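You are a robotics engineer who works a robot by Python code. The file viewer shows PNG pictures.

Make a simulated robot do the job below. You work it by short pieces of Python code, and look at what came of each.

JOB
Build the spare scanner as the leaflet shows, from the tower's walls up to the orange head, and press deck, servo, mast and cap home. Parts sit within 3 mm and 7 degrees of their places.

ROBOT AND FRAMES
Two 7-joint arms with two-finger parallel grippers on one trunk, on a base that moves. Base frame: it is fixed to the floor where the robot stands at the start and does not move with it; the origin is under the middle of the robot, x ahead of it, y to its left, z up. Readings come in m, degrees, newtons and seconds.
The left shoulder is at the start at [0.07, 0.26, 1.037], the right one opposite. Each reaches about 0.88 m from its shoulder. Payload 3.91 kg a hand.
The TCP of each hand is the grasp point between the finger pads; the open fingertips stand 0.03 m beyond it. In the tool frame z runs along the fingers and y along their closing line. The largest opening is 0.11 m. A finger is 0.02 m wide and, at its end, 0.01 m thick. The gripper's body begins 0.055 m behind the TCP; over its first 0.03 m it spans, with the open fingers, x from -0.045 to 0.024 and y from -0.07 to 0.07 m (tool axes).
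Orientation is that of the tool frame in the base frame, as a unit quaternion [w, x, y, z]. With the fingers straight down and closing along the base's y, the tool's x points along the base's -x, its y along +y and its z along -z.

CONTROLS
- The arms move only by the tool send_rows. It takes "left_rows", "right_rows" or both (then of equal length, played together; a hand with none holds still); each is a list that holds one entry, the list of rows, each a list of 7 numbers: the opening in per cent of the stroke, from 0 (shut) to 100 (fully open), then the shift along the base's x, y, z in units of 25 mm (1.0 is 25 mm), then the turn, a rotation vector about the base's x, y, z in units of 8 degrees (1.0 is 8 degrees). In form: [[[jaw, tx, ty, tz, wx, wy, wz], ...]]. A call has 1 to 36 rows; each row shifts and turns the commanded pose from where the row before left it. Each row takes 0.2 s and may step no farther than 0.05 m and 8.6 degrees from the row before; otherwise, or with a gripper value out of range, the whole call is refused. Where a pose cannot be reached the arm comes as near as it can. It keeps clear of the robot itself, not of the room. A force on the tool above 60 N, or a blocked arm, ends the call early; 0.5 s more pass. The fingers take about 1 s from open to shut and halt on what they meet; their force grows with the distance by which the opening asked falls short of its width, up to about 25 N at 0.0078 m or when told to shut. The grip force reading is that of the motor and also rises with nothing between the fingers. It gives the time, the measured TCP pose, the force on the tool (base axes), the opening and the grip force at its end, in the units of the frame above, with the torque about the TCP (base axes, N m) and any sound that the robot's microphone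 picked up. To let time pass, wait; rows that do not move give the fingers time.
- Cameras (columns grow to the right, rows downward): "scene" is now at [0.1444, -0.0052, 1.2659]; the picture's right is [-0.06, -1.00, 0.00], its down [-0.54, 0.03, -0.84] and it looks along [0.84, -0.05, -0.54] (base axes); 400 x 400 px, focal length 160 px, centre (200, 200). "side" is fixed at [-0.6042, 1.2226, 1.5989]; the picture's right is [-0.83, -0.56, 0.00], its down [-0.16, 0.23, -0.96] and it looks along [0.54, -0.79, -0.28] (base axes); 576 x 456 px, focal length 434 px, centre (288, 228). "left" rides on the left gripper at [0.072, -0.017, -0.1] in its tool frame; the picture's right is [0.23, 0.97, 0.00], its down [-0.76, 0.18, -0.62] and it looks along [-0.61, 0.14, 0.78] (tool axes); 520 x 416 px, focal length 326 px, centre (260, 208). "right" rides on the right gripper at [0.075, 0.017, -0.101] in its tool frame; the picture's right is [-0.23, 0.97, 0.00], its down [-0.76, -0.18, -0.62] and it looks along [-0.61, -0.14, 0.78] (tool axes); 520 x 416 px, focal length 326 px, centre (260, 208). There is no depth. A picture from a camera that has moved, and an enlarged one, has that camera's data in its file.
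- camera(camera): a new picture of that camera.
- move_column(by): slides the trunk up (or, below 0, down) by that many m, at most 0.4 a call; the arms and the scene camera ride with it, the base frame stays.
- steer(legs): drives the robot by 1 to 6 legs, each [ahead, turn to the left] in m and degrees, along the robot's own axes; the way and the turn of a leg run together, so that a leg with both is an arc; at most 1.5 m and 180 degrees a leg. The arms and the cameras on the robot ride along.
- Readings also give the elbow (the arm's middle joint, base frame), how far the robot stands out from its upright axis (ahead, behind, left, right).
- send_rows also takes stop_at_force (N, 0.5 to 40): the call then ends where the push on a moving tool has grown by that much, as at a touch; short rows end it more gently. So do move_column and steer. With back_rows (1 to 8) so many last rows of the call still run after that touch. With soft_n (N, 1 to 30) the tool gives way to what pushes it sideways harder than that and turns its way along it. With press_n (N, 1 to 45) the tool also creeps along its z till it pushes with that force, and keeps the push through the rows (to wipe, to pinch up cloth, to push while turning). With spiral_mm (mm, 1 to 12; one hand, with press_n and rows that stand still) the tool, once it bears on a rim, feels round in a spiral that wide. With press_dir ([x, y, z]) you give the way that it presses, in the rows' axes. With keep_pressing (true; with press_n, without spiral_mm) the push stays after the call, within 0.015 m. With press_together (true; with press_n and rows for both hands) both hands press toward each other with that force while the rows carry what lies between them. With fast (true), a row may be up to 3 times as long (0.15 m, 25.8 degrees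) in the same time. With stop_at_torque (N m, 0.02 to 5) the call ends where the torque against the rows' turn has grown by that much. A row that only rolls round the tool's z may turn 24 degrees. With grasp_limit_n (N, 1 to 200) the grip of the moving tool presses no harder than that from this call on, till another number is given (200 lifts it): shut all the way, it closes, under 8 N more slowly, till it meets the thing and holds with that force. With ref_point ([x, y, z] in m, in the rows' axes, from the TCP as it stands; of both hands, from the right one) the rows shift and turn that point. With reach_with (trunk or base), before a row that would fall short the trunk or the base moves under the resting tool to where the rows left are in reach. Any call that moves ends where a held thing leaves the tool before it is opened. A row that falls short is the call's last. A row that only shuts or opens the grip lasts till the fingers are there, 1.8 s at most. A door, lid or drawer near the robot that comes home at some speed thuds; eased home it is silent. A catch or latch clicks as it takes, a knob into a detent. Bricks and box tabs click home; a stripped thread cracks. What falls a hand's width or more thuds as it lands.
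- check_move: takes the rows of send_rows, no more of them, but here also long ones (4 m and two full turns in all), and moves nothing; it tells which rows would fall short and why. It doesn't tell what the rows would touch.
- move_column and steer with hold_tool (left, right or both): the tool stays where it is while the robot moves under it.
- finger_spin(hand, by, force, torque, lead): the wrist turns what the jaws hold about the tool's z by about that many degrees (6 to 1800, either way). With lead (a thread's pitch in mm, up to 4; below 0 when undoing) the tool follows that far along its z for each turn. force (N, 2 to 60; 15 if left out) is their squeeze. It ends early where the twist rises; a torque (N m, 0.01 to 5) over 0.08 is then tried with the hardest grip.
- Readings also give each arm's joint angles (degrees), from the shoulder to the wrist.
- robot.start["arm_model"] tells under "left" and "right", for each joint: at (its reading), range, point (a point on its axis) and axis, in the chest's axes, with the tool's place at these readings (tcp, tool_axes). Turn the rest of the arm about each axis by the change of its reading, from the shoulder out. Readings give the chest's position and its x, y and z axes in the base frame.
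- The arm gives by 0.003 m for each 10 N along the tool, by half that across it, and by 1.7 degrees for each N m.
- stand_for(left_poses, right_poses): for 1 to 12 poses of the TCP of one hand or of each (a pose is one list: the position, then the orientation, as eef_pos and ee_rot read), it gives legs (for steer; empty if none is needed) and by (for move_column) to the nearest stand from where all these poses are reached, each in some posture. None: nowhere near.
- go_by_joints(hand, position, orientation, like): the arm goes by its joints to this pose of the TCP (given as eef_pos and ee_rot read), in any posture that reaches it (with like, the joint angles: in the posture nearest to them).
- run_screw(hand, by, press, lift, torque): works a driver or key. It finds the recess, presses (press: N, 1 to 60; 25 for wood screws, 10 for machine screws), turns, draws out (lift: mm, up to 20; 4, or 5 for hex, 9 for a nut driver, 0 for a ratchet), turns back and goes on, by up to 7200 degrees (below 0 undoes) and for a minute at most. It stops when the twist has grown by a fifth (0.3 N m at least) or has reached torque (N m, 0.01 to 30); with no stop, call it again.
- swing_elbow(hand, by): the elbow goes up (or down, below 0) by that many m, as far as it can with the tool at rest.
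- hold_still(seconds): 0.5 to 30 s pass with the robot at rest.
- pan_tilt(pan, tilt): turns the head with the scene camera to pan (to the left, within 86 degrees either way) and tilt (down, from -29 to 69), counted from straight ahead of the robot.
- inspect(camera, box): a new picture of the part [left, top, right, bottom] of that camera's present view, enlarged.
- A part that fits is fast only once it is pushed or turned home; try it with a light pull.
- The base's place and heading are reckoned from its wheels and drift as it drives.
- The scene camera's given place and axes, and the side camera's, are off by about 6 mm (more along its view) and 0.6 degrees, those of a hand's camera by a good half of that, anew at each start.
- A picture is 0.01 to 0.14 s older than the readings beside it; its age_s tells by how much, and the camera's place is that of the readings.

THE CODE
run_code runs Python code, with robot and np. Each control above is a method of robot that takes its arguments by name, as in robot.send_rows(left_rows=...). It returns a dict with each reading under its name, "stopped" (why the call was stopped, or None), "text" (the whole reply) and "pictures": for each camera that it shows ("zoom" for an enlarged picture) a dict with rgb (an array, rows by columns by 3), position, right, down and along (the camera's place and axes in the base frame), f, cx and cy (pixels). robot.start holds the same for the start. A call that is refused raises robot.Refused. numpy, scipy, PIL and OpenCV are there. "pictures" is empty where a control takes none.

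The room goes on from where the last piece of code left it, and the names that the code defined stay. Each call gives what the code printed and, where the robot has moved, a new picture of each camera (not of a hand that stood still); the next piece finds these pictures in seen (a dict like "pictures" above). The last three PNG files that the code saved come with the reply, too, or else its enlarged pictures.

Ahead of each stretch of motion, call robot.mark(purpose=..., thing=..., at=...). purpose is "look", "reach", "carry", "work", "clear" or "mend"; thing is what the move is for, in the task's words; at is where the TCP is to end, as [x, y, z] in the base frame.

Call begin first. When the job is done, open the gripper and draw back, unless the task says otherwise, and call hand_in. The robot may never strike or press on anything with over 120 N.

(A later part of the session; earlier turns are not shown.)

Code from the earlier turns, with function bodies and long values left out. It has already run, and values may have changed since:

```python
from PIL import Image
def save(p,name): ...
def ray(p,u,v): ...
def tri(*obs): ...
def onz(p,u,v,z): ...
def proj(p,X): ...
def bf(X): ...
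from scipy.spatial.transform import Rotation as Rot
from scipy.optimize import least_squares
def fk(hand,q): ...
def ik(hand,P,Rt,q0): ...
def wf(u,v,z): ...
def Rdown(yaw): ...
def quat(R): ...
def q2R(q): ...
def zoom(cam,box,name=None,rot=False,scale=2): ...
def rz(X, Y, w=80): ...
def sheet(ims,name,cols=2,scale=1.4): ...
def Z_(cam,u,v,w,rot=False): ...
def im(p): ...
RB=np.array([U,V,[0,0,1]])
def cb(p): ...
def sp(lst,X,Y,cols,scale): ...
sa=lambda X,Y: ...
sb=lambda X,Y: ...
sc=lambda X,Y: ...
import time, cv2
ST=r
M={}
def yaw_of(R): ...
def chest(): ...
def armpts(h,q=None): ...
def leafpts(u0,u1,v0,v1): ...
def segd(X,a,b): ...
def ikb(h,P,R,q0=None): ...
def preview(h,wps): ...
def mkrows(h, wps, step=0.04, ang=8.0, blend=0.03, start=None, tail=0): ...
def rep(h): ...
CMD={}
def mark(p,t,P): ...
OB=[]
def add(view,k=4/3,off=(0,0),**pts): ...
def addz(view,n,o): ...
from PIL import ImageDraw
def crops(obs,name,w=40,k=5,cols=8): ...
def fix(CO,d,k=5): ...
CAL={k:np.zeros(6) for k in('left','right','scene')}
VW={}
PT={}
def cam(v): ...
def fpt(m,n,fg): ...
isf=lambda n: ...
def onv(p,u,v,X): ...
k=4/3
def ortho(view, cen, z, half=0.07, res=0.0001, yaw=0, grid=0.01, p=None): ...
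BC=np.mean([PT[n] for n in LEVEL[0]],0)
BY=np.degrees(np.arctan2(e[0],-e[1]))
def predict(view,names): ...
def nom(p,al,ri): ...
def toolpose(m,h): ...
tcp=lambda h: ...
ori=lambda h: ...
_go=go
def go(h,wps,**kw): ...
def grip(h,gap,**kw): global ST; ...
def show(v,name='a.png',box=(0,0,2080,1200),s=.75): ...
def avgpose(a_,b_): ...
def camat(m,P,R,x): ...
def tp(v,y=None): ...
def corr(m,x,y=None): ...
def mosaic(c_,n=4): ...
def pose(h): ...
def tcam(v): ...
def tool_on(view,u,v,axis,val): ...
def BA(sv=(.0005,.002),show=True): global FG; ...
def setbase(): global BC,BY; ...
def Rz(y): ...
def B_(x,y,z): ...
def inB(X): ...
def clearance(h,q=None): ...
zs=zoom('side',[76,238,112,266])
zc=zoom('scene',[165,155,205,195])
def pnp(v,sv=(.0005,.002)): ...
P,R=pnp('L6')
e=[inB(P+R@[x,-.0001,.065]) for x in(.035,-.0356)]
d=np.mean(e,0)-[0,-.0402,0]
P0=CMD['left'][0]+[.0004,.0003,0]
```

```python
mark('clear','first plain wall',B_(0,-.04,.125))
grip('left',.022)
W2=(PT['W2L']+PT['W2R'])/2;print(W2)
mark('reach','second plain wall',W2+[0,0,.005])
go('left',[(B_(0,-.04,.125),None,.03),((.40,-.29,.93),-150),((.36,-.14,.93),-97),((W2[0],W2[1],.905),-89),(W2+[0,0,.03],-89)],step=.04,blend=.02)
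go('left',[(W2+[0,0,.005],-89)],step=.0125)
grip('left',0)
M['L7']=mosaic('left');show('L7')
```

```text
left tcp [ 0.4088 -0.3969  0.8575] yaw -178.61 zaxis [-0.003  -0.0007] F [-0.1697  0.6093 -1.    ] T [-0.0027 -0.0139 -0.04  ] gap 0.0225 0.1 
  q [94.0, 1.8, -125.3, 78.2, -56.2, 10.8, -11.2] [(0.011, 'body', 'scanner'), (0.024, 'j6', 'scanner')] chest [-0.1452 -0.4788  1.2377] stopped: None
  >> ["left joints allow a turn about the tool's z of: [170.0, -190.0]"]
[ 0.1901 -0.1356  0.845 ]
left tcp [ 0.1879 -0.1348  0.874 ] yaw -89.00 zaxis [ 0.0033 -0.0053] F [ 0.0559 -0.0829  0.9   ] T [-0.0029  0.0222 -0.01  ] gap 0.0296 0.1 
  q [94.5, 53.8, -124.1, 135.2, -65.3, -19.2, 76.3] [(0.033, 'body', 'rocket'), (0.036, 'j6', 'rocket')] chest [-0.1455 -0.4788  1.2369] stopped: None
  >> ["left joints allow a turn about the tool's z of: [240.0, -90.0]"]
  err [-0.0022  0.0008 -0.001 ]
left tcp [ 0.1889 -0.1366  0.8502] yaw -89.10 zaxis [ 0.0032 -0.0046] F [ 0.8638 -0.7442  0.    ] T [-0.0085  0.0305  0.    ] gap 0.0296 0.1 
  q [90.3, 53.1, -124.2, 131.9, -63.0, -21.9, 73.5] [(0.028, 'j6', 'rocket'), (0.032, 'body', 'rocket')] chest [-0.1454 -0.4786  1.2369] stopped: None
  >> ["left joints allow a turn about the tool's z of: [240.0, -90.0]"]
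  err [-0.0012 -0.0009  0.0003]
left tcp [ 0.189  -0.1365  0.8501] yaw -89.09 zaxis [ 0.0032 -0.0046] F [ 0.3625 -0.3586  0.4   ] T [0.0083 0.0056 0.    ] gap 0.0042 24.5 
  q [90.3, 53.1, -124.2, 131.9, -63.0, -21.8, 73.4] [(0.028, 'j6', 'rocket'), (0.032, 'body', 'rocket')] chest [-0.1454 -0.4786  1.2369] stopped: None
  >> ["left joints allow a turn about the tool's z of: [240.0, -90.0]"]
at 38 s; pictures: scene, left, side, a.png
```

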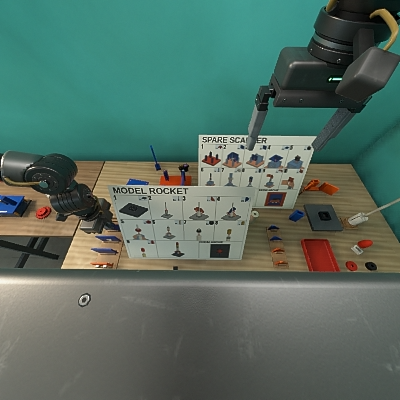

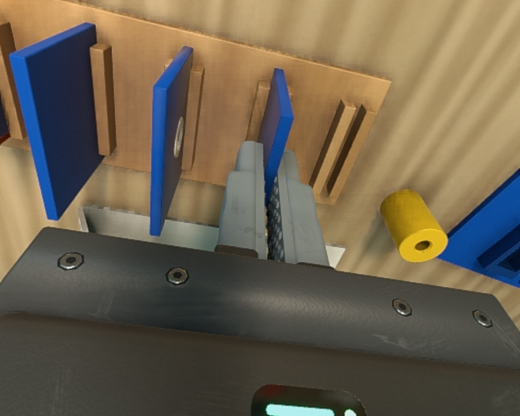

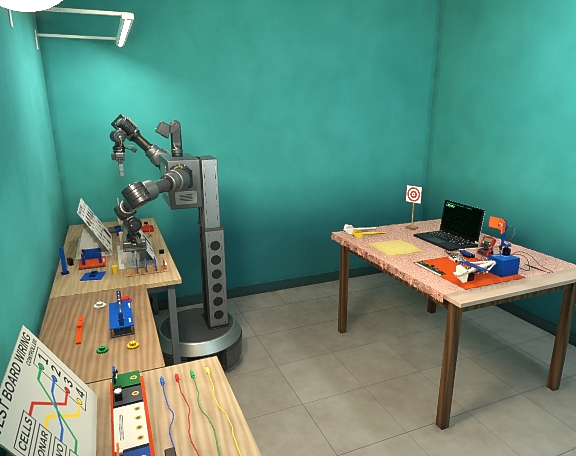

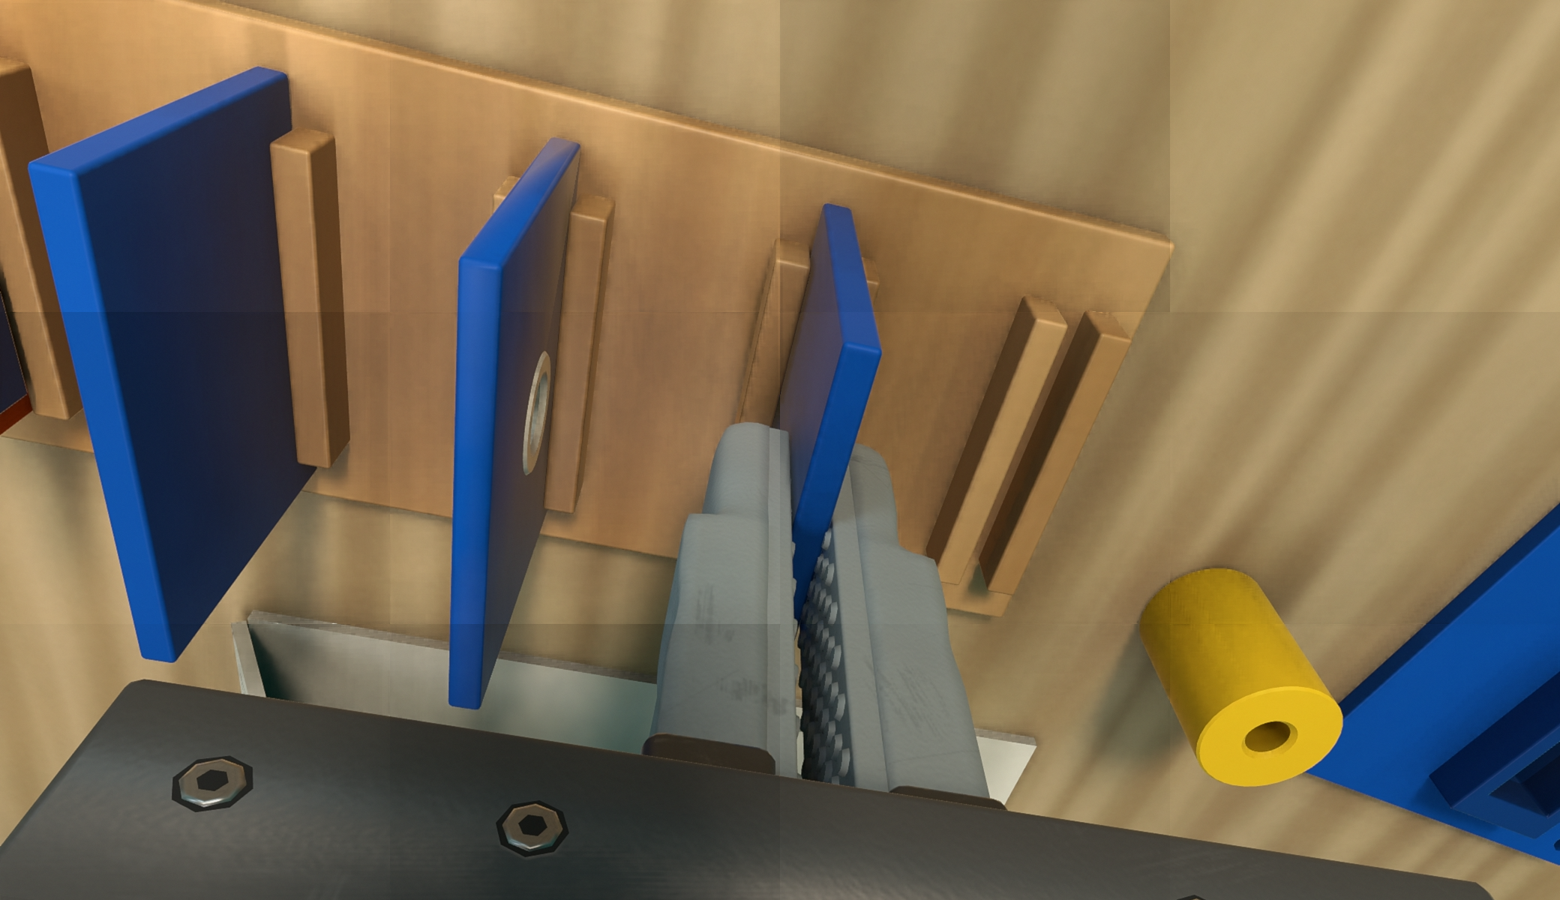

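```python
add('L7',W3L=(481,264),W3R=(464,708),W4R=(158,661),W4L=(54,170));pnp('L7');PT['W4L']=onz(cam('L7'),54*k,170*k,PT['W4R'][2]);print(PT['W4L'],PT['W4R'])
print(tool_on('L7',863*k,346*k,2,.0044),tool_on('L7',837*k,206*k,2,.0644))
mark('carry','second plain wall, back',B_(.04,0,.064))
go('left',[((W2[0],W2[1],.925),-89),((.36,-.14,.955),-89),((.43,-.30,.955),BY-90),(B_(.0402,0,.155),BY-90),(B_(.0402,0,.14),BY-90)],step=.035,blend=.02)
go('left',[(B_(.0402,0,.129),BY-90)],step=.006)
M['L8']=mosaic('left');show('L8')
```

```text
res [-0.2 -0.9  0.5  1.2  0.5 -0.3] d [ 1.2373  1.0817 -0.2271] [-0.0321 -0.0592  0.0671]
tcp [ 0.1902 -0.1354  0.8499] inB [-0.211   0.2262  0.0548] yaw -89.03 z [ 0.0043 -0.0052] P-cmd [ 0.1202  0.2037 -0.1102] fk [-1.2699 -1.2764  0.4346]
[ 0.1002 -0.1017  0.8449] [ 0.101  -0.1722  0.8449]
[ 0.0353 -0.0002  0.0044] [ 0.0351 -0.0002  0.0644]
left tcp [ 0.4462 -0.3558  0.9354] yaw -88.58 zaxis [ 0.0013 -0.0022] F [-0.6652 -0.0868  0.    ] T [-0.0363  0.0359 -0.01  ] gap 0.0041 24.9 
  q [98.0, 8.0, -115.4, 74.6, -68.3, 13.9, 68.1] [(0.065, 'body', 'scanner'), (0.071, 'flange', 'scanner')] chest [-0.1454 -0.4778  1.2374] stopped: None
  >> ["left joints allow a turn about the tool's z of: [250.0, -110.0]"]
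  err [-0.0003  0.0001  0.0003]
left tcp [ 0.4461 -0.3562  0.9231] yaw -88.59 zaxis [ 0.0005 -0.0013] F [ 0.3875  0.1408 -0.1   ] T [ 0.0112 -0.0166  0.01  ] gap 0.0041 24.8 
  q [96.7, 7.9, -115.8, 74.2, -67.6, 13.1, 67.8] [(0.065, 'body', 'scanner'), (0.07, 'flange', 'scanner')] chest [-0.1447 -0.4783  1.2362] stopped: None
  >> ["left joints allow a turn about the tool's z of: [250.0, -110.0]"]
  err [-0.0004 -0.0004 -0.0009]
at 43 s; pictures: scene, left, side, a.png
```

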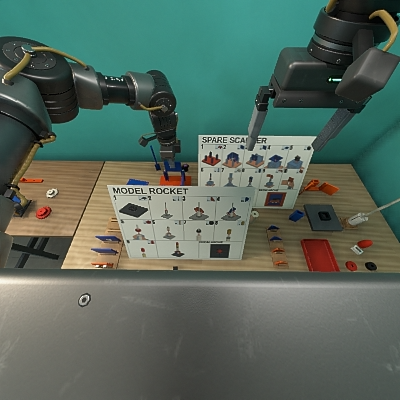

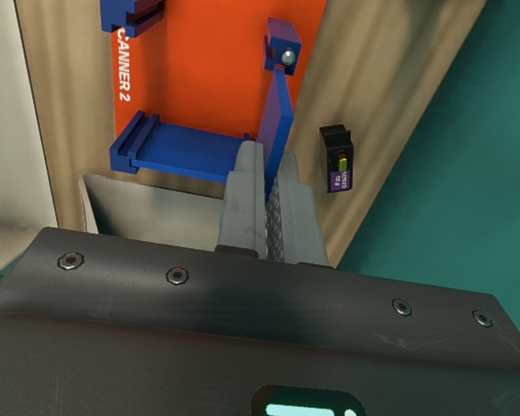

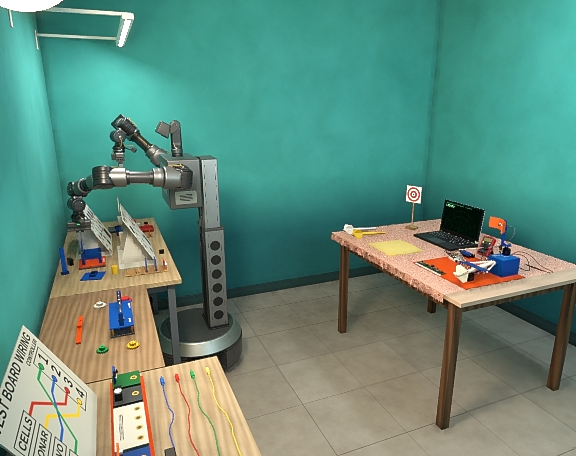

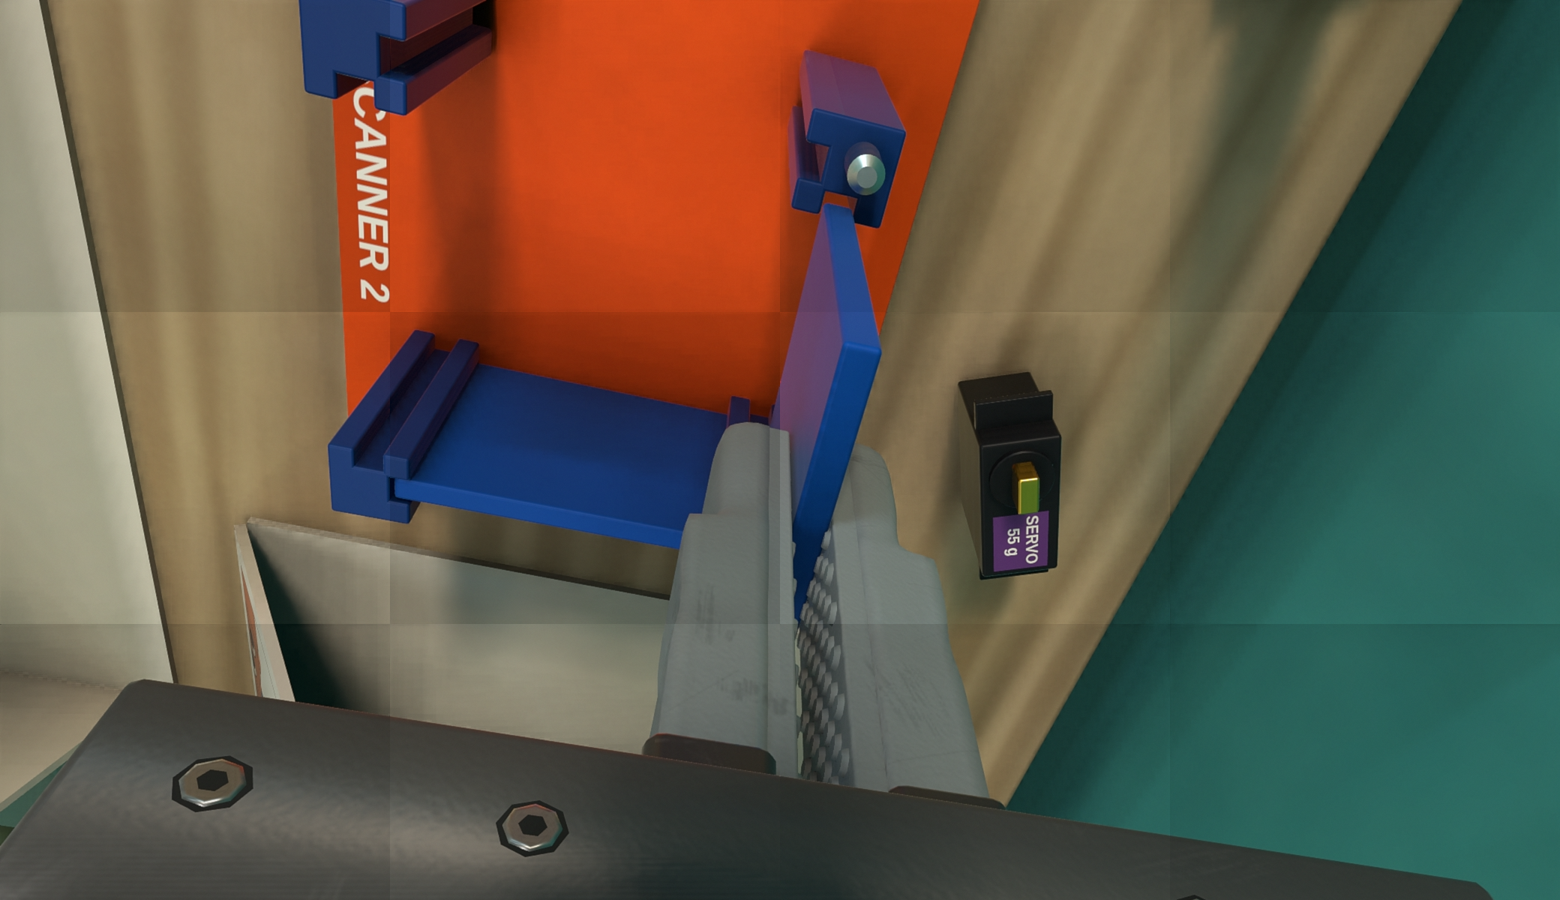

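```python
def rect(hx,hy,cx=0,cy=0): return [(cx+hx,cy+hy),(cx-hx,cy+hy),(cx-hx,cy-hy),(cx+hx,cy-hy)]
def circ(r,cx=0,cy=0,n=16): return [(cx+r*np.cos(t),cy+r*np.sin(t)) for t in np.arange(n)*2*np.pi/n]
def prism(poly,z0,z1,w='tvb'):
    s=[]
    for i,p in enumerate(poly):
        q=poly[(i+1)%len(poly)]
        if 't' in w: s.append([(*p,z1),(*q,z1)])
        if 'b' in w: s.append([(*p,z0),(*q,z0)])
        if 'v' in w: s.append([(*p,z0),(*p,z1)])
    return s
def bx(x0,x1,y0,y1,z0,z1): return (np.minimum([x0,y0,z0],[x1,y1,z1]),np.maximum([x0,y0,z0],[x1,y1,z1]))
def solid(hx,hy,z0,z1,cx=0,cy=0,w='tvb'): return dict(s=prism(rect(hx,hy,cx,cy),z0,z1,w),b=[bx(cx-hx,cx+hx,cy-hy,cy+hy,z0,z1)])
def tube(hx,hy,ix,iy,z0,z1,cx=0,cy=0,w='tvb',wi='tb'):
    return dict(s=prism(rect(hx,hy,cx,cy),z0,z1,w)+prism(rect(ix,iy,cx,cy),z0,z1,wi),b=[bx(cx+s*ix,cx+s*hx,cy-hy,cy+hy,z0,z1) for s in(1,-1)]+[bx(cx-hx,cx+hx,cy+s*iy,cy+s*hy,z0,z1) for s in(1,-1)])
def uni(*ps): return dict(s=sum([p['s'] for p in ps],[]),b=sum([p.get('b',[]) for p in ps],[]))
def mk_base(o=.0479,i=.0321,sw=.0031,sd=.0362,H=.06):
    ps=[solid(.065,.075,-.014,0,w='t')]
    for sx in(1,-1):
        for sy in(1,-1):
            poly=[(o,o),(i,o),(i,.04+sw),(sd,.04+sw),(sd,.04-sw),(i,.04-sw),(i,i),(.04-sw,i),(.04-sw,sd),(.04+sw,sd),(.04+sw,i),(o,i)]
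            ps.append(dict(s=prism([(sx*x,sy*y) for x,y in poly],0,H,'t')+prism(rect((o-i)/2,(o-i)/2,sx*.04,sy*.04),0,H,'v'),b=[bx(sx*i,sx*o,sy*i,sy*o,0,H)]))
            if sx==1: ps.append(dict(s=prism(circ(.0015,.042,sy*.042,10),0,.0701,'t'),b=[bx(.039,.045,sy*.039,sy*.045,H,.0695)]))
    return uni(*ps)
BASE=mk_base();WALL=solid(.0353,.0023,0,.06)
def gripper(gap):
    g=gap/2-.0005;return dict(s=[],b=[bx(-.045,.0245,-.07,.07,-.085,-.054)]+[bx(-.0108,.0108,s*g,s*(g+.0115),-.055,.031) for s in(1,-1)]+[bx(-.0115,.0115,s*g,s*(g+.0155),-.055,.006) for s in(1,-1)])
def hidden(o,X,items,eps=.00025):
    hid=np.zeros(len(X),bool)
    for part,P,R in items:
        oo=R.T@(o-P);D=(X-P)@R-oo;D=np.where(np.abs(D)<1e-12,1e-12,D)
        for lo,hi in part['b']:
            t1=(lo+eps-oo)/D;t2=(hi-eps-oo)/D;tn=np.minimum(t1,t2).max(1);tf=np.maximum(t1,t2).min(1);hid|=(tn<tf)&(tn<1)&(tf>0)
    return hid
def projn(p,X):
    d=X-p['position'];z=d@p['along'];return np.stack([p['cx']+p['f']*(d@p['right'])/z,p['cy']+p['f']*(d@p['down'])/z],-1)
def wsegs(items): return np.concatenate([np.array(p['s'],float)@R.T+P for p,P,R in items if len(p['s'])])
_BL={}
def blur(p):
    key=id(p['rgb'])
    if key not in _BL:
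        if len(_BL)>8: _BL.clear()
        _BL[key]=(p['rgb'],cv2.GaussianBlur((255*(p['rgb']/255.)**.6).astype('f4'),(0,0),.9))
    return _BL[key][1]
def samples(c_,items,occ,sp=6):
    S=wsegs(items);L=np.linalg.norm(projn(c_,S[:,0])-projn(c_,S[:,1]),axis=1);I=[];Tt=[]
    for i,l in enumerate(L):
        n=int(np.clip(l/sp,1,60));I+=[i]*n;Tt+=list((np.arange(n)+1)/(n+1))
    I=np.array(I);Tt=np.array(Tt);X=S[I,0]+(S[I,1]-S[I,0])*Tt[:,None];uv=projn(c_,X);H,W=c_['rgb'].shape[:2]
    ok=~hidden(c_['position'],X,list(items)+list(occ))&(uv[:,0]>3)&(uv[:,1]>3)&(uv[:,0]<W-3)&(uv[:,1]<H-3)&((X-c_['position'])@c_['along']>.02)
    return S,I[ok],Tt[ok],uv[ok]
def efit(fn,x0,sig,rs=(12,6,3,3),gmin=1.5,quiet=False):
    x=np.array(x0,float);x0=x.copy();sig=np.array(sig,float)
    for r_ in rs:
        data=[]
        for c_,items,occ in fn(x):
            S,I,Tt,uv=samples(c_,items,occ);d=projn(c_,S[I,1])-projn(c_,S[I,0]);d/=np.linalg.norm(d,axis=1)[:,None];n=np.stack([-d[:,1],d[:,0]],-1)
            if len(I)==0: data.append((I,Tt,uv,n,np.zeros(0)));continue
            off=np.arange(-r_-1,r_+1.01,.25);g=0
            for a_ in(-2,0,2):
                q=(uv+a_*d)[:,None]+off[None,:,None]*n[:,None]-.5;g=g+cv2.remap(blur(c_),q[...,0].astype('f4'),q[...,1].astype('f4'),cv2.INTER_LINEAR,borderMode=cv2.BORDER_REPLICATE)/3
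            G=np.linalg.norm(g[:,8:]-g[:,:-8],axis=-1)/2;o2=off[4:-4];j=(G*np.exp(-.5*(o2/(r_*.9))**2)).argmax(1)
            for _ in range(6):
                ar=np.arange(len(j));up=G[ar,np.minimum(j+1,len(o2)-1)]>G[ar,j];dn=G[ar,np.maximum(j-1,0)]>G[ar,j];j=j+up-(dn&~up)
            gm=G[np.arange(len(j)),j];ok=(gm>gmin)&(j>0)&(j<len(o2)-1)
            data.append((I[ok],Tt[ok],(uv+o2[j][:,None]*n)[ok],n[ok],np.clip(gm[ok]/8,.3,1)))
        def f(z):
            r=[]
            for (c_,items,occ),(I,Tt,q,n,w) in zip(fn(z),data):
                S=wsegs(items);r.append(((projn(c_,S[I,0]+(S[I,1]-S[I,0])*Tt[:,None])-q)*n).sum(1)*w)
            r=np.concatenate(r);c0=max(.7,r_/4);r=np.sign(r)*c0*np.sqrt(np.log1p((r/c0)**2))
            return np.r_[r/2,(z-x0)/sig]
        s=least_squares(f,x,x_scale=sig);x=s.x
    if not quiet: print('n',[len(d[0]) for d in data],'med res %.2f'%np.median(np.abs(s.fun[:-len(x)])*2),'x',np.array2string(x,precision=5),'sd',np.array2string(np.sqrt(np.diag(np.linalg.inv(s.jac.T@s.jac))),precision=5))
    return x
def overlay(c_,items,occ=(),size=780,pad=30):
    S,I,Tt,uv=samples(c_,items,occ,sp=5);lo=uv.min(0)-pad;hi=uv.max(0)+pad;w=max(hi-lo);lo=(lo+hi-w)/2;kk=size/w
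    t=im(c_).transform((size,size),Image.AFFINE,(1/kk,0,lo[0],0,1/kk,lo[1]),Image.BICUBIC);t=Image.fromarray((255*(np.asarray(t)/255.)**.65).astype(np.uint8));d=ImageDraw.Draw(t)
    for u,v in (uv-lo)*kk: d.rectangle((u-1,v-1,u,v),fill=(0,255,0))
    return t
def grip_item(v,y=None): return (gripper(M[v]['gap']),*tp(v,y))
FIXED=[(WALL,B_(0,-.04,0),Rz(BY))]
def locate(v,items=None,held=(),occ=None,quiet=False):
    items=items or [(BASE,BC,Rz(BY))];occ=FIXED if occ is None else occ
    def fn(y):
        P,R=tp(v,y);return [(corr(M[v],CAL[M[v]['cam']],y),items,[grip_item(v,y)]+list(occ)+[(p,P+R@t,R@r) for p,t,r in held])]
    VW[v]=efit(fn,np.zeros(6),[.0006]*3+[.002]*3);P,R=tp(v)
    print('tcp',P,'inB',inB(P),'yaw-BY %.2f'%(yaw_of(R)-BY),'z',R[:2,2],'P-cmd',(P-M[v]['cmd'][0])*1e3 if 'cmd' in M[v] else '')
    return P,R,fn(VW[v])[0]
HW=[(WALL,np.array([0,-.0002,.0044]),np.eye(3))]
P,R,sc_=locate('L8',held=HW);o1=overlay(*sc_)
print([inB(P+R@[x,-.0002,.0644]) for x in(.0352,-.0354)])
_,_,sc_=locate('L6',held=HW,occ=[]);sheet([o1,overlay(*sc_)],'a.png',scale=1)
```

```text
n [475] med res 0.45 x [-0.00033  0.00041  0.00064  0.00107  0.00106 -0.00101] sd [0.00007 0.00009 0.00009 0.0011  0.00071 0.00047]
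tcp [ 0.4458 -0.3558  0.9238] inB [0.0395 0.     0.1287] yaw-BY -89.95 z [-0.0006 -0.0002] P-cmd [-0.7228  0.0147 -0.3069]
[array([0.0392, 0.0352, 0.0643]), array([ 0.0393, -0.0354,  0.0643])]
n [569] med res 0.44 x [ 0.00072  0.00039  0.00055  0.00138  0.00019 -0.00085] sd [0.00006 0.00006 0.00008 0.00058 0.00073 0.00043]
tcp [ 0.4069 -0.397   0.9179] inB [-0.0004 -0.0403  0.1228] yaw-BY -180.00 z [ 0.001  -0.0003] P-cmd [0.7245 0.3928 0.5528]
at 43 s; pictures: a.png
```

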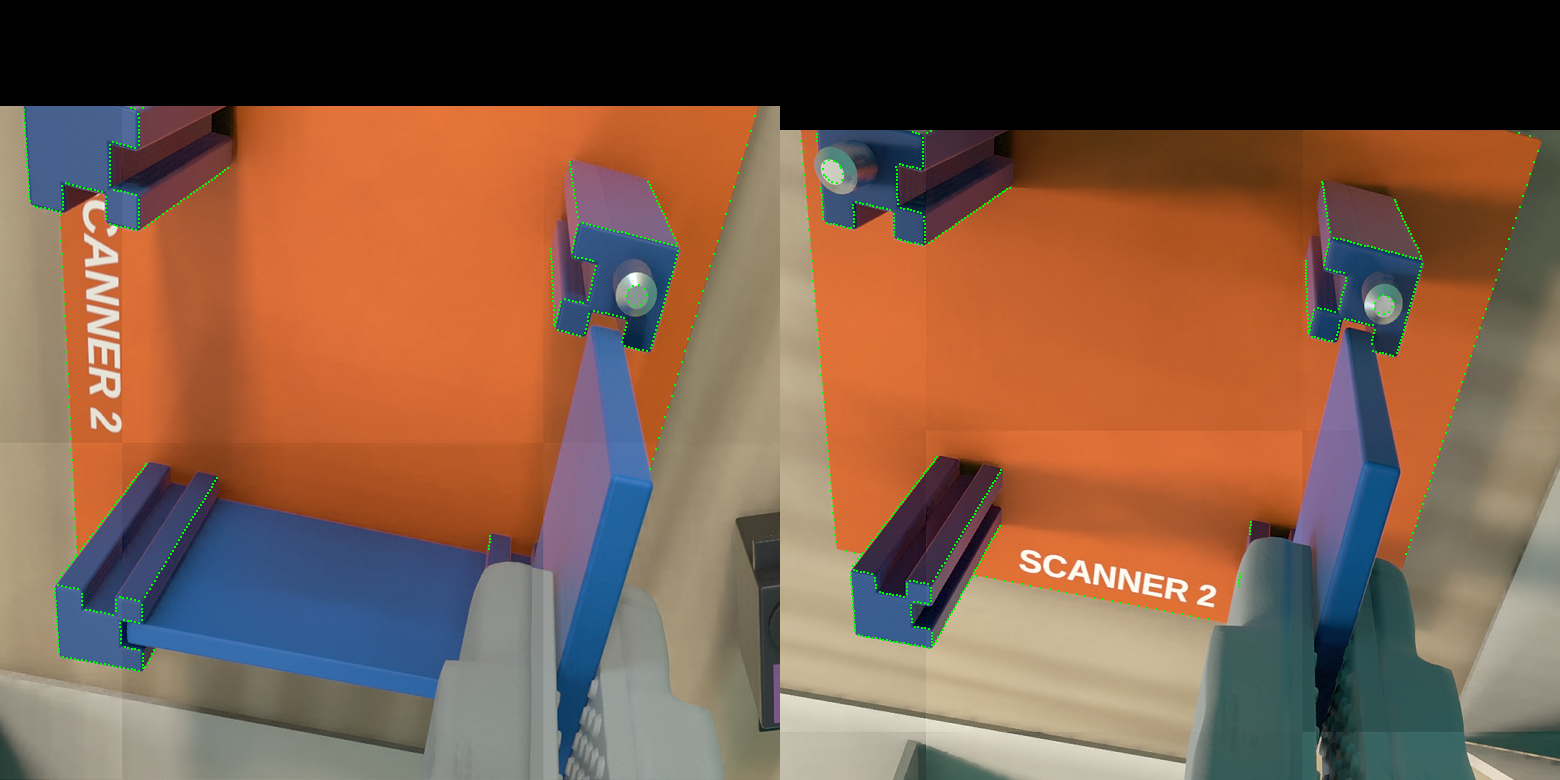

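```python
P0=CMD['left'][0]+Rz(BY)@[.0008,.0001,0]
go('left',[(P0+[0,0,-.002],),(P0+[0,0,-.0655],)],step=.005,blend=0,stop_at_force=8)
print(inB(tcp('left')))
```

```text
left tcp [ 0.4463 -0.3568  0.8601] yaw -88.64 zaxis [ 0.0008 -0.003 ] F [-1.4133 -0.2295  0.6   ] T [-0.0361 -0.0002 -0.03  ] gap 0.004 25.6 
  q [89.9, 6.3, -117.8, 68.6, -63.7, 9.8, 65.0] [(0.052, 'j6', 'scanner'), (0.062, 'j5', 'scanner')] chest [-0.145  -0.4781  1.2362] stopped: stopped in row 15 (left hand): the force on the tool changed by as much as was asked; the commanded pose now lies on the row's line, as far along as the tool got
  >> ["left joints allow a turn about the tool's z of: [250.0, -120.0]", "stopped in row 15 (left hand): the force on the tool changed by as much as was asked; the commanded pose now lies on the row's line, as far along as the tool got"]
  err [-0.001  -0.0011  0.0015]
  (CMD reset)
[ 0.04  -0.001  0.065]
at 47 s; pictures: scene, left, side
```

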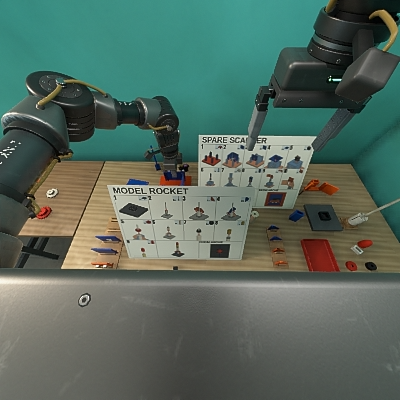

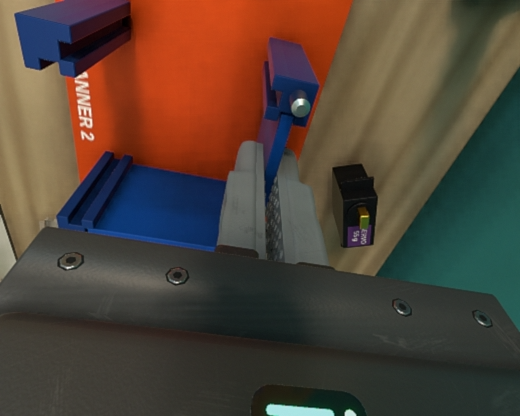

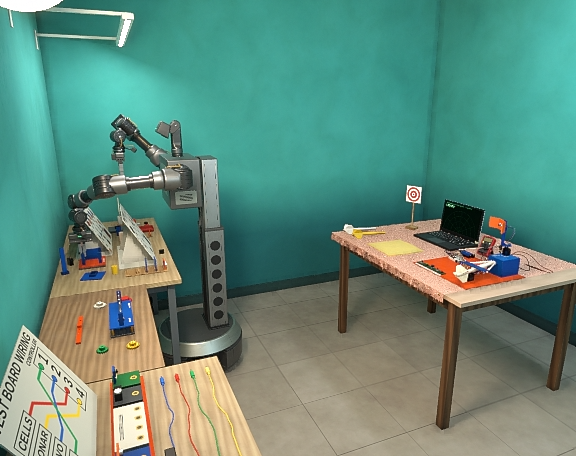

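```python
CMD['left']=(np.array([P0[0]-.0005,P0[1]-.0002,.8598]),Rdown(BY-90))
def go(h,wps,**kw):
    kw.setdefault('start',CMD[h]);_go(h,wps,**kw)
    if kw.get('check'): return
    if ST['stopped'] and "lies on the row's line" in ST['stopped']:
        CMD[h]=(np.r_[CMD[h][0][:2],tcp(h)[2]],CMD[h][1]);print('  (CMD z reset)')
    elif ST['stopped'] or 'press_n' in kw or 'soft_n' in kw: CMD[h]=pose(h);print('  (CMD reset)')
M['L9']=mosaic('left');FIXED.append((WALL,B_(.04,0,0),Rz(BY+90)))
P,R,sc_=locate('L9')
mark('clear','second plain wall',B_(.04,0,.125))
grip('left',.022)
W4=(PT['W4L']+PT['W4R'])/2
wp=[(B_(.04,0,.125),None,.03),((.42,-.27,.93),-89),((.35,-.135,.93),-89),((W4[0],W4[1],.91),-89.2),(W4+[0,0,.03],-89.2)]
preview('left',wp+[(W4+[0,0,.005],-89.2)]) if 0 else None
go('left',wp+[(W4+[0,0,.005],),(W4+[0,0,.08],)],check=True)
```

```text
n [673] med res 0.55 x [ 0.00024  0.00093 -0.00011  0.00021  0.00073 -0.00029] sd [0.00002 0.00003 0.00006 0.00077 0.00051 0.00032]
tcp [ 0.4466 -0.3559  0.86  ] inB [ 0.0403 -0.0001  0.0649] yaw-BY -89.96 z [ 0.0001 -0.0027] P-cmd [-0.2146  0.0087  0.1721]
left tcp [ 0.4474 -0.3561  0.8594] yaw -88.62 zaxis [ 0.0012 -0.0034] F [-0.1928 -0.2507  1.1   ] T [-0.0334  0.0137  0.01  ] gap 0.0223 0.0 
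  q [89.9, 6.1, -117.8, 68.2, -63.7, 9.9, 64.8] [(0.051, 'j6', 'scanner'), (0.061, 'j5', 'scanner')] chest [-0.1445 -0.4782  1.2362] stopped: None
  >> ["left joints allow a turn about the tool's z of: [250.0, -120.0]"]
19 left hand would fall short: row 14, 15, 18, 19 (row 14: joint 4 at its end (1 is at the shoulder); short by 0.025 m and 0.0 degrees; the last pose is in reach with the trunk moved by 0.1 m; with reach_with the robot looks for a place from which the rows are in reach)
at 47 s; pictures: scene, left, side, 313_zoom.png, 314_zoom.png, 315_zoom.png
```

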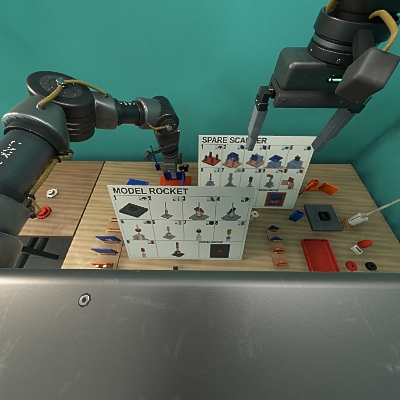

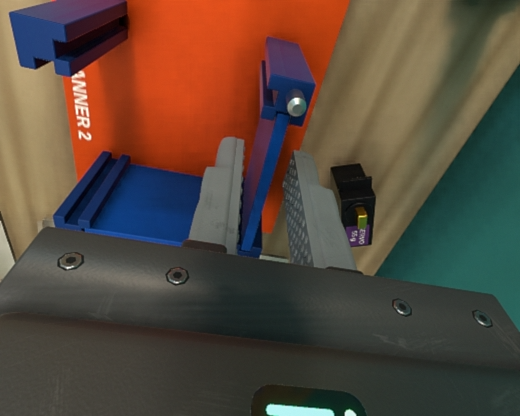

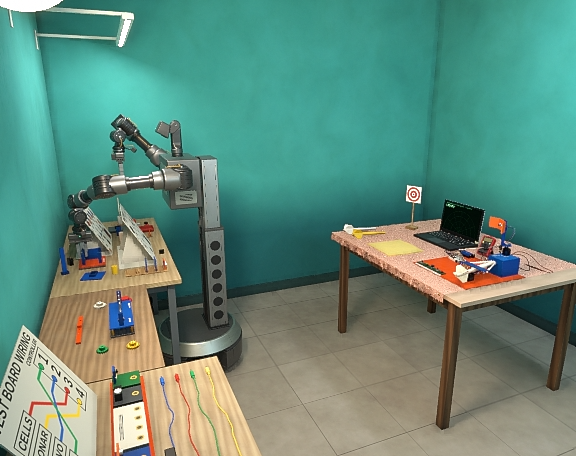

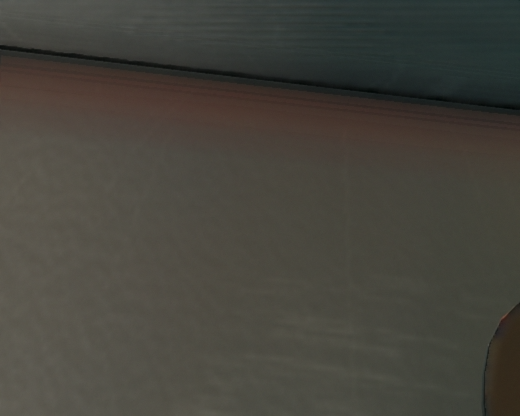

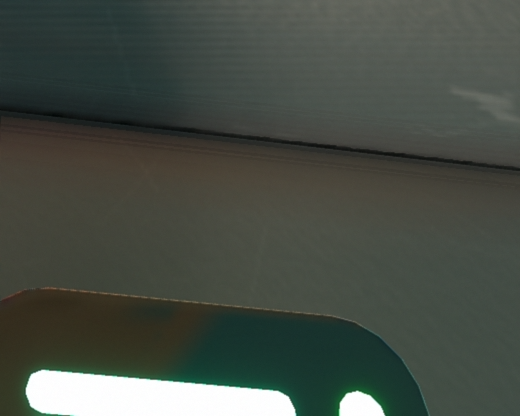

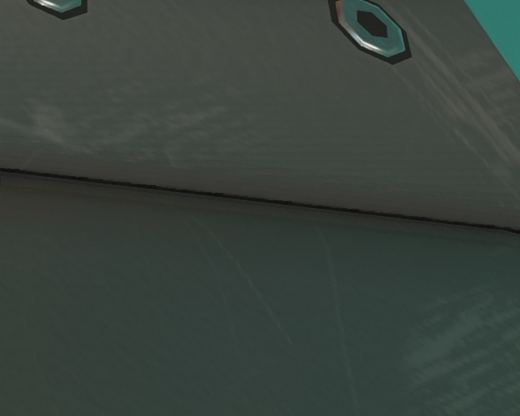

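```python
def preview(h,wps,dz=0,dxy=(0,0),q0=None):
    global ST
    keep=ST;ST=dict(ST);ST['chest position']=np.array(ST['chest position'])+RB.T@[*dxy,dz];q=q0;R=CMD[h][1]
    try:
        for w in wps:
            if len(w)>1 and w[1] is not None: R=Rdown(w[1]) if np.isscalar(w[1]) else w[1]
            q,e=ikb(h,w[0],R,q);print(np.round(w[0],3),round(yaw_of(R)),round(e,2),np.round(q).astype(int),clearance(h,q))
    finally: ST=keep
    return q
for dz in(.07,.1):
    preview('left',[((.35,-.135,.94),-89),((.2,-.135,.93),),((W4[0],W4[1],.925),),(W4+[0,0,.005],),((.145,-.137,.85),),((.36,-.14,.95),),(B_(0,.04,.065),-180),(B_(-.04,0,.065),-90),((.4,-.165,.815),-100),(B_(0,0,.095),-90),((.517,-.39,.835),-65)],dz);print()
```

```text
[ 0.35  -0.135  0.94 ] -89 0.0 [  96   42 -123  101  -61   -1   58] [(0.064, 'body', 'rocket'), (0.097, 'flange', 'rocket')]
[ 0.2   -0.135  0.93 ] -89 0.0 [  94   52 -127  131  -62  -19   74] [(0.034, 'body', 'rocket'), (0.043, 'flange', 'rocket')]
[ 0.101 -0.137  0.925] -89 1.26 [  97   50 -146  143  -50  -33   77] [(0.044, 'body', 'rocket'), (0.086, 'flange', 'rocket')]
[ 0.101 -0.137  0.85 ] -89 0.0 [  83   49 -145  134  -42  -41   69] [(0.033, 'body', 'rocket'), (0.064, 'flange', 'rocket')]
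[ 0.145 -0.137  0.85 ] -89 0.0 [  86   47 -143  129  -43  -33   68] [(0.032, 'body', 'rocket'), (0.044, 'flange', 'rocket')]
[ 0.36 -0.14  0.95] -89 0.0 [ 103   37 -135  101  -52    4   61] [(0.071, 'body', 'rocket'), (0.103, 'flange', 'rocket')]
[ 0.405 -0.317  0.86 ] -180 0.0 [  94    4 -146   81  -35   11  -10] [(0.092, 'body', 'scanner'), (0.099, 'j6', 'scanner')]
[ 0.366 -0.358  0.86 ] -90 0.0 [  87    8 -127   86  -53    0   78] [(0.064, 'body', 'scanner'), (0.069, 'j6', 'rocket')]
[ 0.4   -0.165  0.815] -100 0.0 [  86   24 -139   77  -40    6   46] [(0.112, 'fore', 'rocket'), (0.113, 'j6', 'rocket')]
[ 0.406 -0.357  0.89 ] -90 0.0 [  91    6 -127   79  -53    7   74] [(0.065, 'body', 'scanner'), (0.068, 'j6', 'scanner')]
[ 0.517 -0.39   0.835] -65 1.14 [  74  -15 -146   19  -48   38   82] [(0.022, 'j5', 'scanner'), (0.023, 'fore', 'scanner')]

[ 0.35  -0.135  0.94 ] -89 0.0 [  93   41 -124   99  -58   -3   57] [(0.064, 'body', 'rocket'), (0.097, 'flange', 'rocket')]
[ 0.2   -0.135  0.93 ] -89 0.0 [  90   51 -128  128  -58  -22   70] [(0.034, 'body', 'rocket'), (0.043, 'flange', 'rocket')]
[ 0.101 -0.137  0.925] -89 0.0 [  84   53 -133  142  -59  -39   79] [(0.048, 'body', 'rocket'), (0.093, 'flange', 'rocket')]
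[ 0.101 -0.137  0.85 ] -89 0.0 [  72   53 -132  129  -46  -42   63] [(0.033, 'body', 'rocket'), (0.064, 'flange', 'rocket')]
[ 0.145 -0.137  0.85 ] -89 0.0 [  75   51 -131  124  -47  -35   63] [(0.032, 'body', 'rocket'), (0.044, 'flange', 'rocket')]
[ 0.36 -0.14  0.95] -89 0.0 [  93   40 -122   97  -60   -1   57] [(0.071, 'body', 'rocket'), (0.103, 'flange', 'rocket')]
[ 0.405 -0.317  0.86 ] -180 0.0 [  88    6 -140   76  -40    9  -16] [(0.092, 'body', 'scanner'), (0.099, 'j6', 'scanner')]
[ 0.366 -0.358  0.86 ] -90 0.0 [  80    9 -120   80  -57   -5   71] [(0.064, 'body', 'scanner'), (0.069, 'j6', 'rocket')]
[ 0.4   -0.165  0.815] -100 0.0 [  79   25 -131   71  -43    4   40] [(0.113, 'fore', 'rocket'), (0.113, 'j6', 'rocket')]
[ 0.406 -0.357  0.89 ] -90 0.0 [  84    7 -121   74  -58    3   68] [(0.065, 'body', 'scanner'), (0.068, 'j6', 'scanner')]
[ 0.517 -0.39   0.835] -65 1.91 [  71  -15 -146   17  -44   36   83] [(0.028, 'j5', 'scanner'), (0.031, 'fore', 'scanner')]
at 47 s; pictures: none, as the robot has not moved
```

```python
def column(by,**kw):
    global ST
    z0=chest()[0][2];ST=robot.move_column(by=by,**kw)
    for h in CMD:
        if kw.get('hold_tool') not in(h,'both'): CMD[h]=(CMD[h][0]+[0,0,by],CMD[h][1])
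        print(h,'err',tcp(h)-CMD[h][0])
    print(chest()[0],ST['stopped'])
column(.1)
mark('reach','third plain wall',W4+[0,0,.005])
wp=[((.42,-.27,.95),-89,.03),((.35,-.135,.935),-89),((W4[0],W4[1],.905),-89.2),(W4+[0,0,.03],-89.2)]
go('left',wp+[(W4+[0,0,.005],),(W4+[0,0,.078],)],check=True)
go('left',wp,blend=.02)
go('left',[(W4+[0,0,.005],)],step=.0125)
grip('left',0)
M['L10']=mosaic('left');show('L10')
```

```text
left err [ 0.0009 -0.0007 -0.0016]
right err [-0.0004  0.0004 -0.0009]
[-0.1446 -0.4781  1.3357] None
17 every row is in reach
left tcp [ 0.1021 -0.1373  0.8733] yaw -89.10 zaxis [ 0.0019 -0.0002] F [0.2217 0.0289 0.7   ] T [0.0166 0.0112 0.02  ] gap 0.0301 0.0 
  q [69.4, 55.7, -123.1, 133.1, -56.4, -41.4, 68.0] [(0.034, 'body', 'rocket'), (0.072, 'flange', 'rocket')] chest [-0.145  -0.4779  1.3357] stopped: None
  >> ["left joints allow a turn about the tool's z of: [240.0, -100.0]"]
  err [ 0.0015 -0.0003 -0.0016]
left tcp [ 0.1015 -0.1384  0.8486] yaw -89.12 zaxis [ 0.0011 -0.0001] F [ 0.1967 -0.4704  0.1   ] T [0.0027 0.0139 0.    ] gap 0.0301 0.0 
  q [65.3, 55.1, -122.2, 128.8, -52.2, -42.2, 62.9] [(0.032, 'body', 'rocket'), (0.063, 'flange', 'rocket')] chest [-0.145  -0.4769  1.3354] stopped: None
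  >> ["left joints allow a turn about the tool's z of: [230.0, -110.0]"]
  err [ 0.0009 -0.0015 -0.0012]
left tcp [ 0.1008 -0.1375  0.8492] yaw -89.23 zaxis [-0.0023  0.0003] F [-2.0765 -0.6769 -0.5   ] T [ 0.0133  0.1055 -0.03  ] gap 0.0041 25.3 
  q [65.3, 55.1, -122.3, 128.7, -52.2, -42.0, 62.8] [(0.033, 'body', 'rocket'), (0.063, 'flange', 'rocket')] chest [-0.1452 -0.4769  1.3354] stopped: None
  >> ["left joints allow a turn about the tool's z of: [230.0, -110.0]"]
at 55 s; pictures: scene, right, left, side, a.png
```

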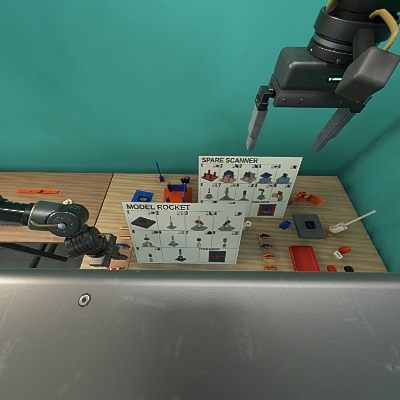

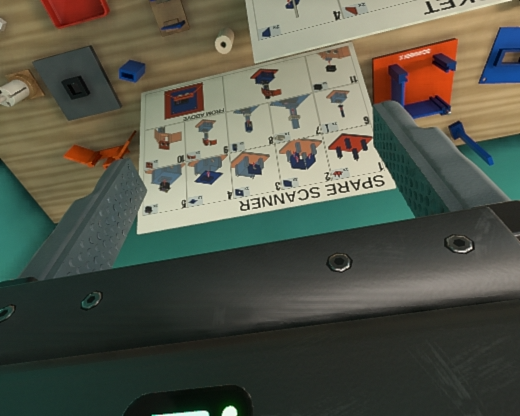

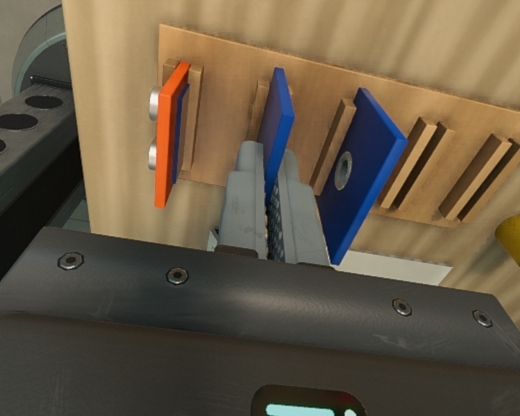

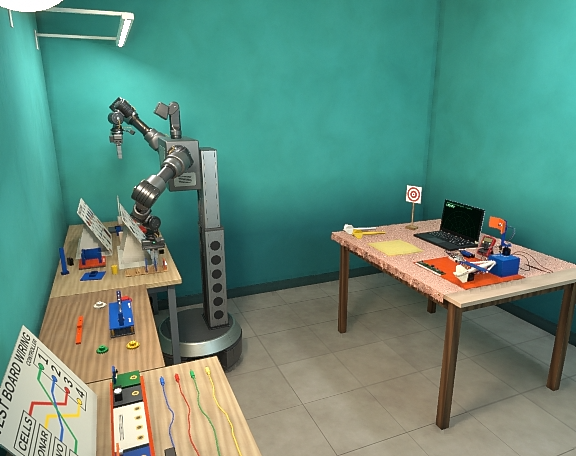

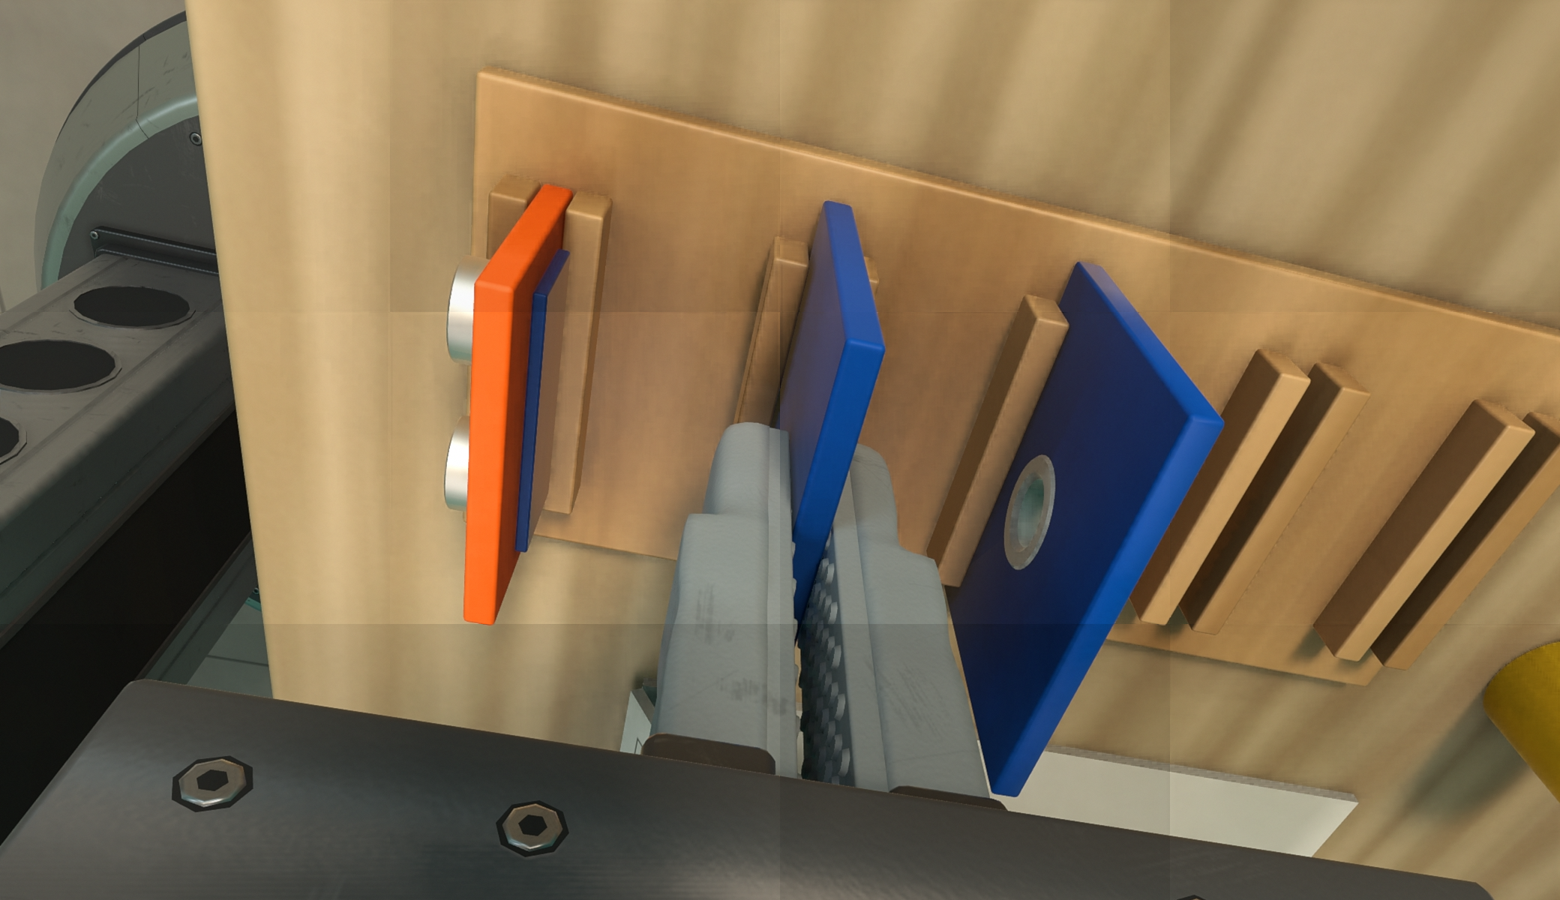

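```python
M['R1']=mosaic('right');M['S3']=mosaic('scene')
CMD['left']=(CMD['left'][0]+[.0006,-.0005,-.001],CMD['left'][1])
mark('carry','third plain wall, left side',B_(0,.04,.064))
go('left',[((W4[0],W4[1],.922),),((.2,-.135,.935),),((.36,-.14,.95),-100),((.40,-.25,.95),-150),(B_(0,.0401,.152),BY-180),(B_(0,.0401,.14),)],step=.035,blend=.015)
go('left',[(B_(0,.0401,.128),)],step=.006)
M['L11']=mosaic('left')
def inhand(v,part,t0,R0=np.eye(3),sig=(.001,.0003,.001,.005,.005,.005),rs=(12,6,3,3),occ=()):
    c_=tcam(v);g=(gripper(M[v]['gap']),np.zeros(3),np.eye(3))
    fn=lambda x:[(c_,[(part,t0+x[:3],Rot.from_rotvec(x[3:]).as_matrix()@R0)],[g]+list(occ))]
    x=efit(fn,np.zeros(6),sig,rs);it=fn(x)[0];print('in hand',it[1][0][1],np.degrees(x[3:]));return it[1][0],it
h_,it=inhand('L11',WALL,np.array([0,-.0002,.0038]))
P,R,sc_=locate('L11',held=[h_])
print([inB(P+R@(h_[1]+h_[2]@[x,0,.06])) for x in(.0353,-.0353)])
sheet([overlay(*it),overlay(*sc_)],'a.png',scale=1)
```

```text
left tcp [ 0.405  -0.3166  0.9355] yaw -178.61 zaxis [-0.0036  0.0028] F [0.3316 0.2237 0.5   ] T [0.0083 0.0056 0.01  ] gap 0.0041 25.0 
  q [90.6, 13.1, -122.9, 82.6, -57.8, 4.8, -18.9] [(0.092, 'body', 'scanner'), (0.115, 'flange', 'scanner')] chest [-0.1436 -0.4784  1.3375] stopped: None
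  >> ["left joints allow a turn about the tool's z of: [160.0, -200.0]"]
  err [-0.0004  0.0001  0.0004]
left tcp [ 0.405  -0.3161  0.9236] yaw -178.59 zaxis [-0.0042  0.0028] F [-0.2256  0.6922 -0.1   ] T [ 0.0085 -0.0305  0.02  ] gap 0.0041 25.1 
  q [89.2, 12.7, -123.3, 81.3, -57.0, 4.2, -19.5] [(0.091, 'body', 'scanner'), (0.113, 'flange', 'scanner')] chest [-0.1436 -0.4788  1.3375] stopped: None
  >> ["left joints allow a turn about the tool's z of: [160.0, -200.0]"]
  err [-0.0004  0.0006  0.0006]
n [150] med res 0.43 x [ 0.00095  0.00001 -0.0002  -0.00169 -0.0041  -0.0006 ] sd [0.00026 0.00013 0.00075 0.0012  0.00297 0.00272]
in hand [ 0.0009 -0.0002  0.0036] [-0.0966 -0.2347 -0.0341]
n [566] med res 0.26 x [-0.00001  0.00013  0.00033  0.00089 -0.00015  0.00055] sd [0.00006 0.00007 0.00008 0.00069 0.00066 0.0004 ]
tcp [ 0.405  -0.3159  0.924 ] inB [-0.0004  0.0408  0.1289] yaw-BY -179.86 z [-0.004   0.0037] P-cmd [-0.4015  0.717   0.8945]
[array([0.0354, 0.0413, 0.065 ]), array([-0.0352,  0.0411,  0.0656])]
at 61 s; pictures: scene, left, side, a.png
```

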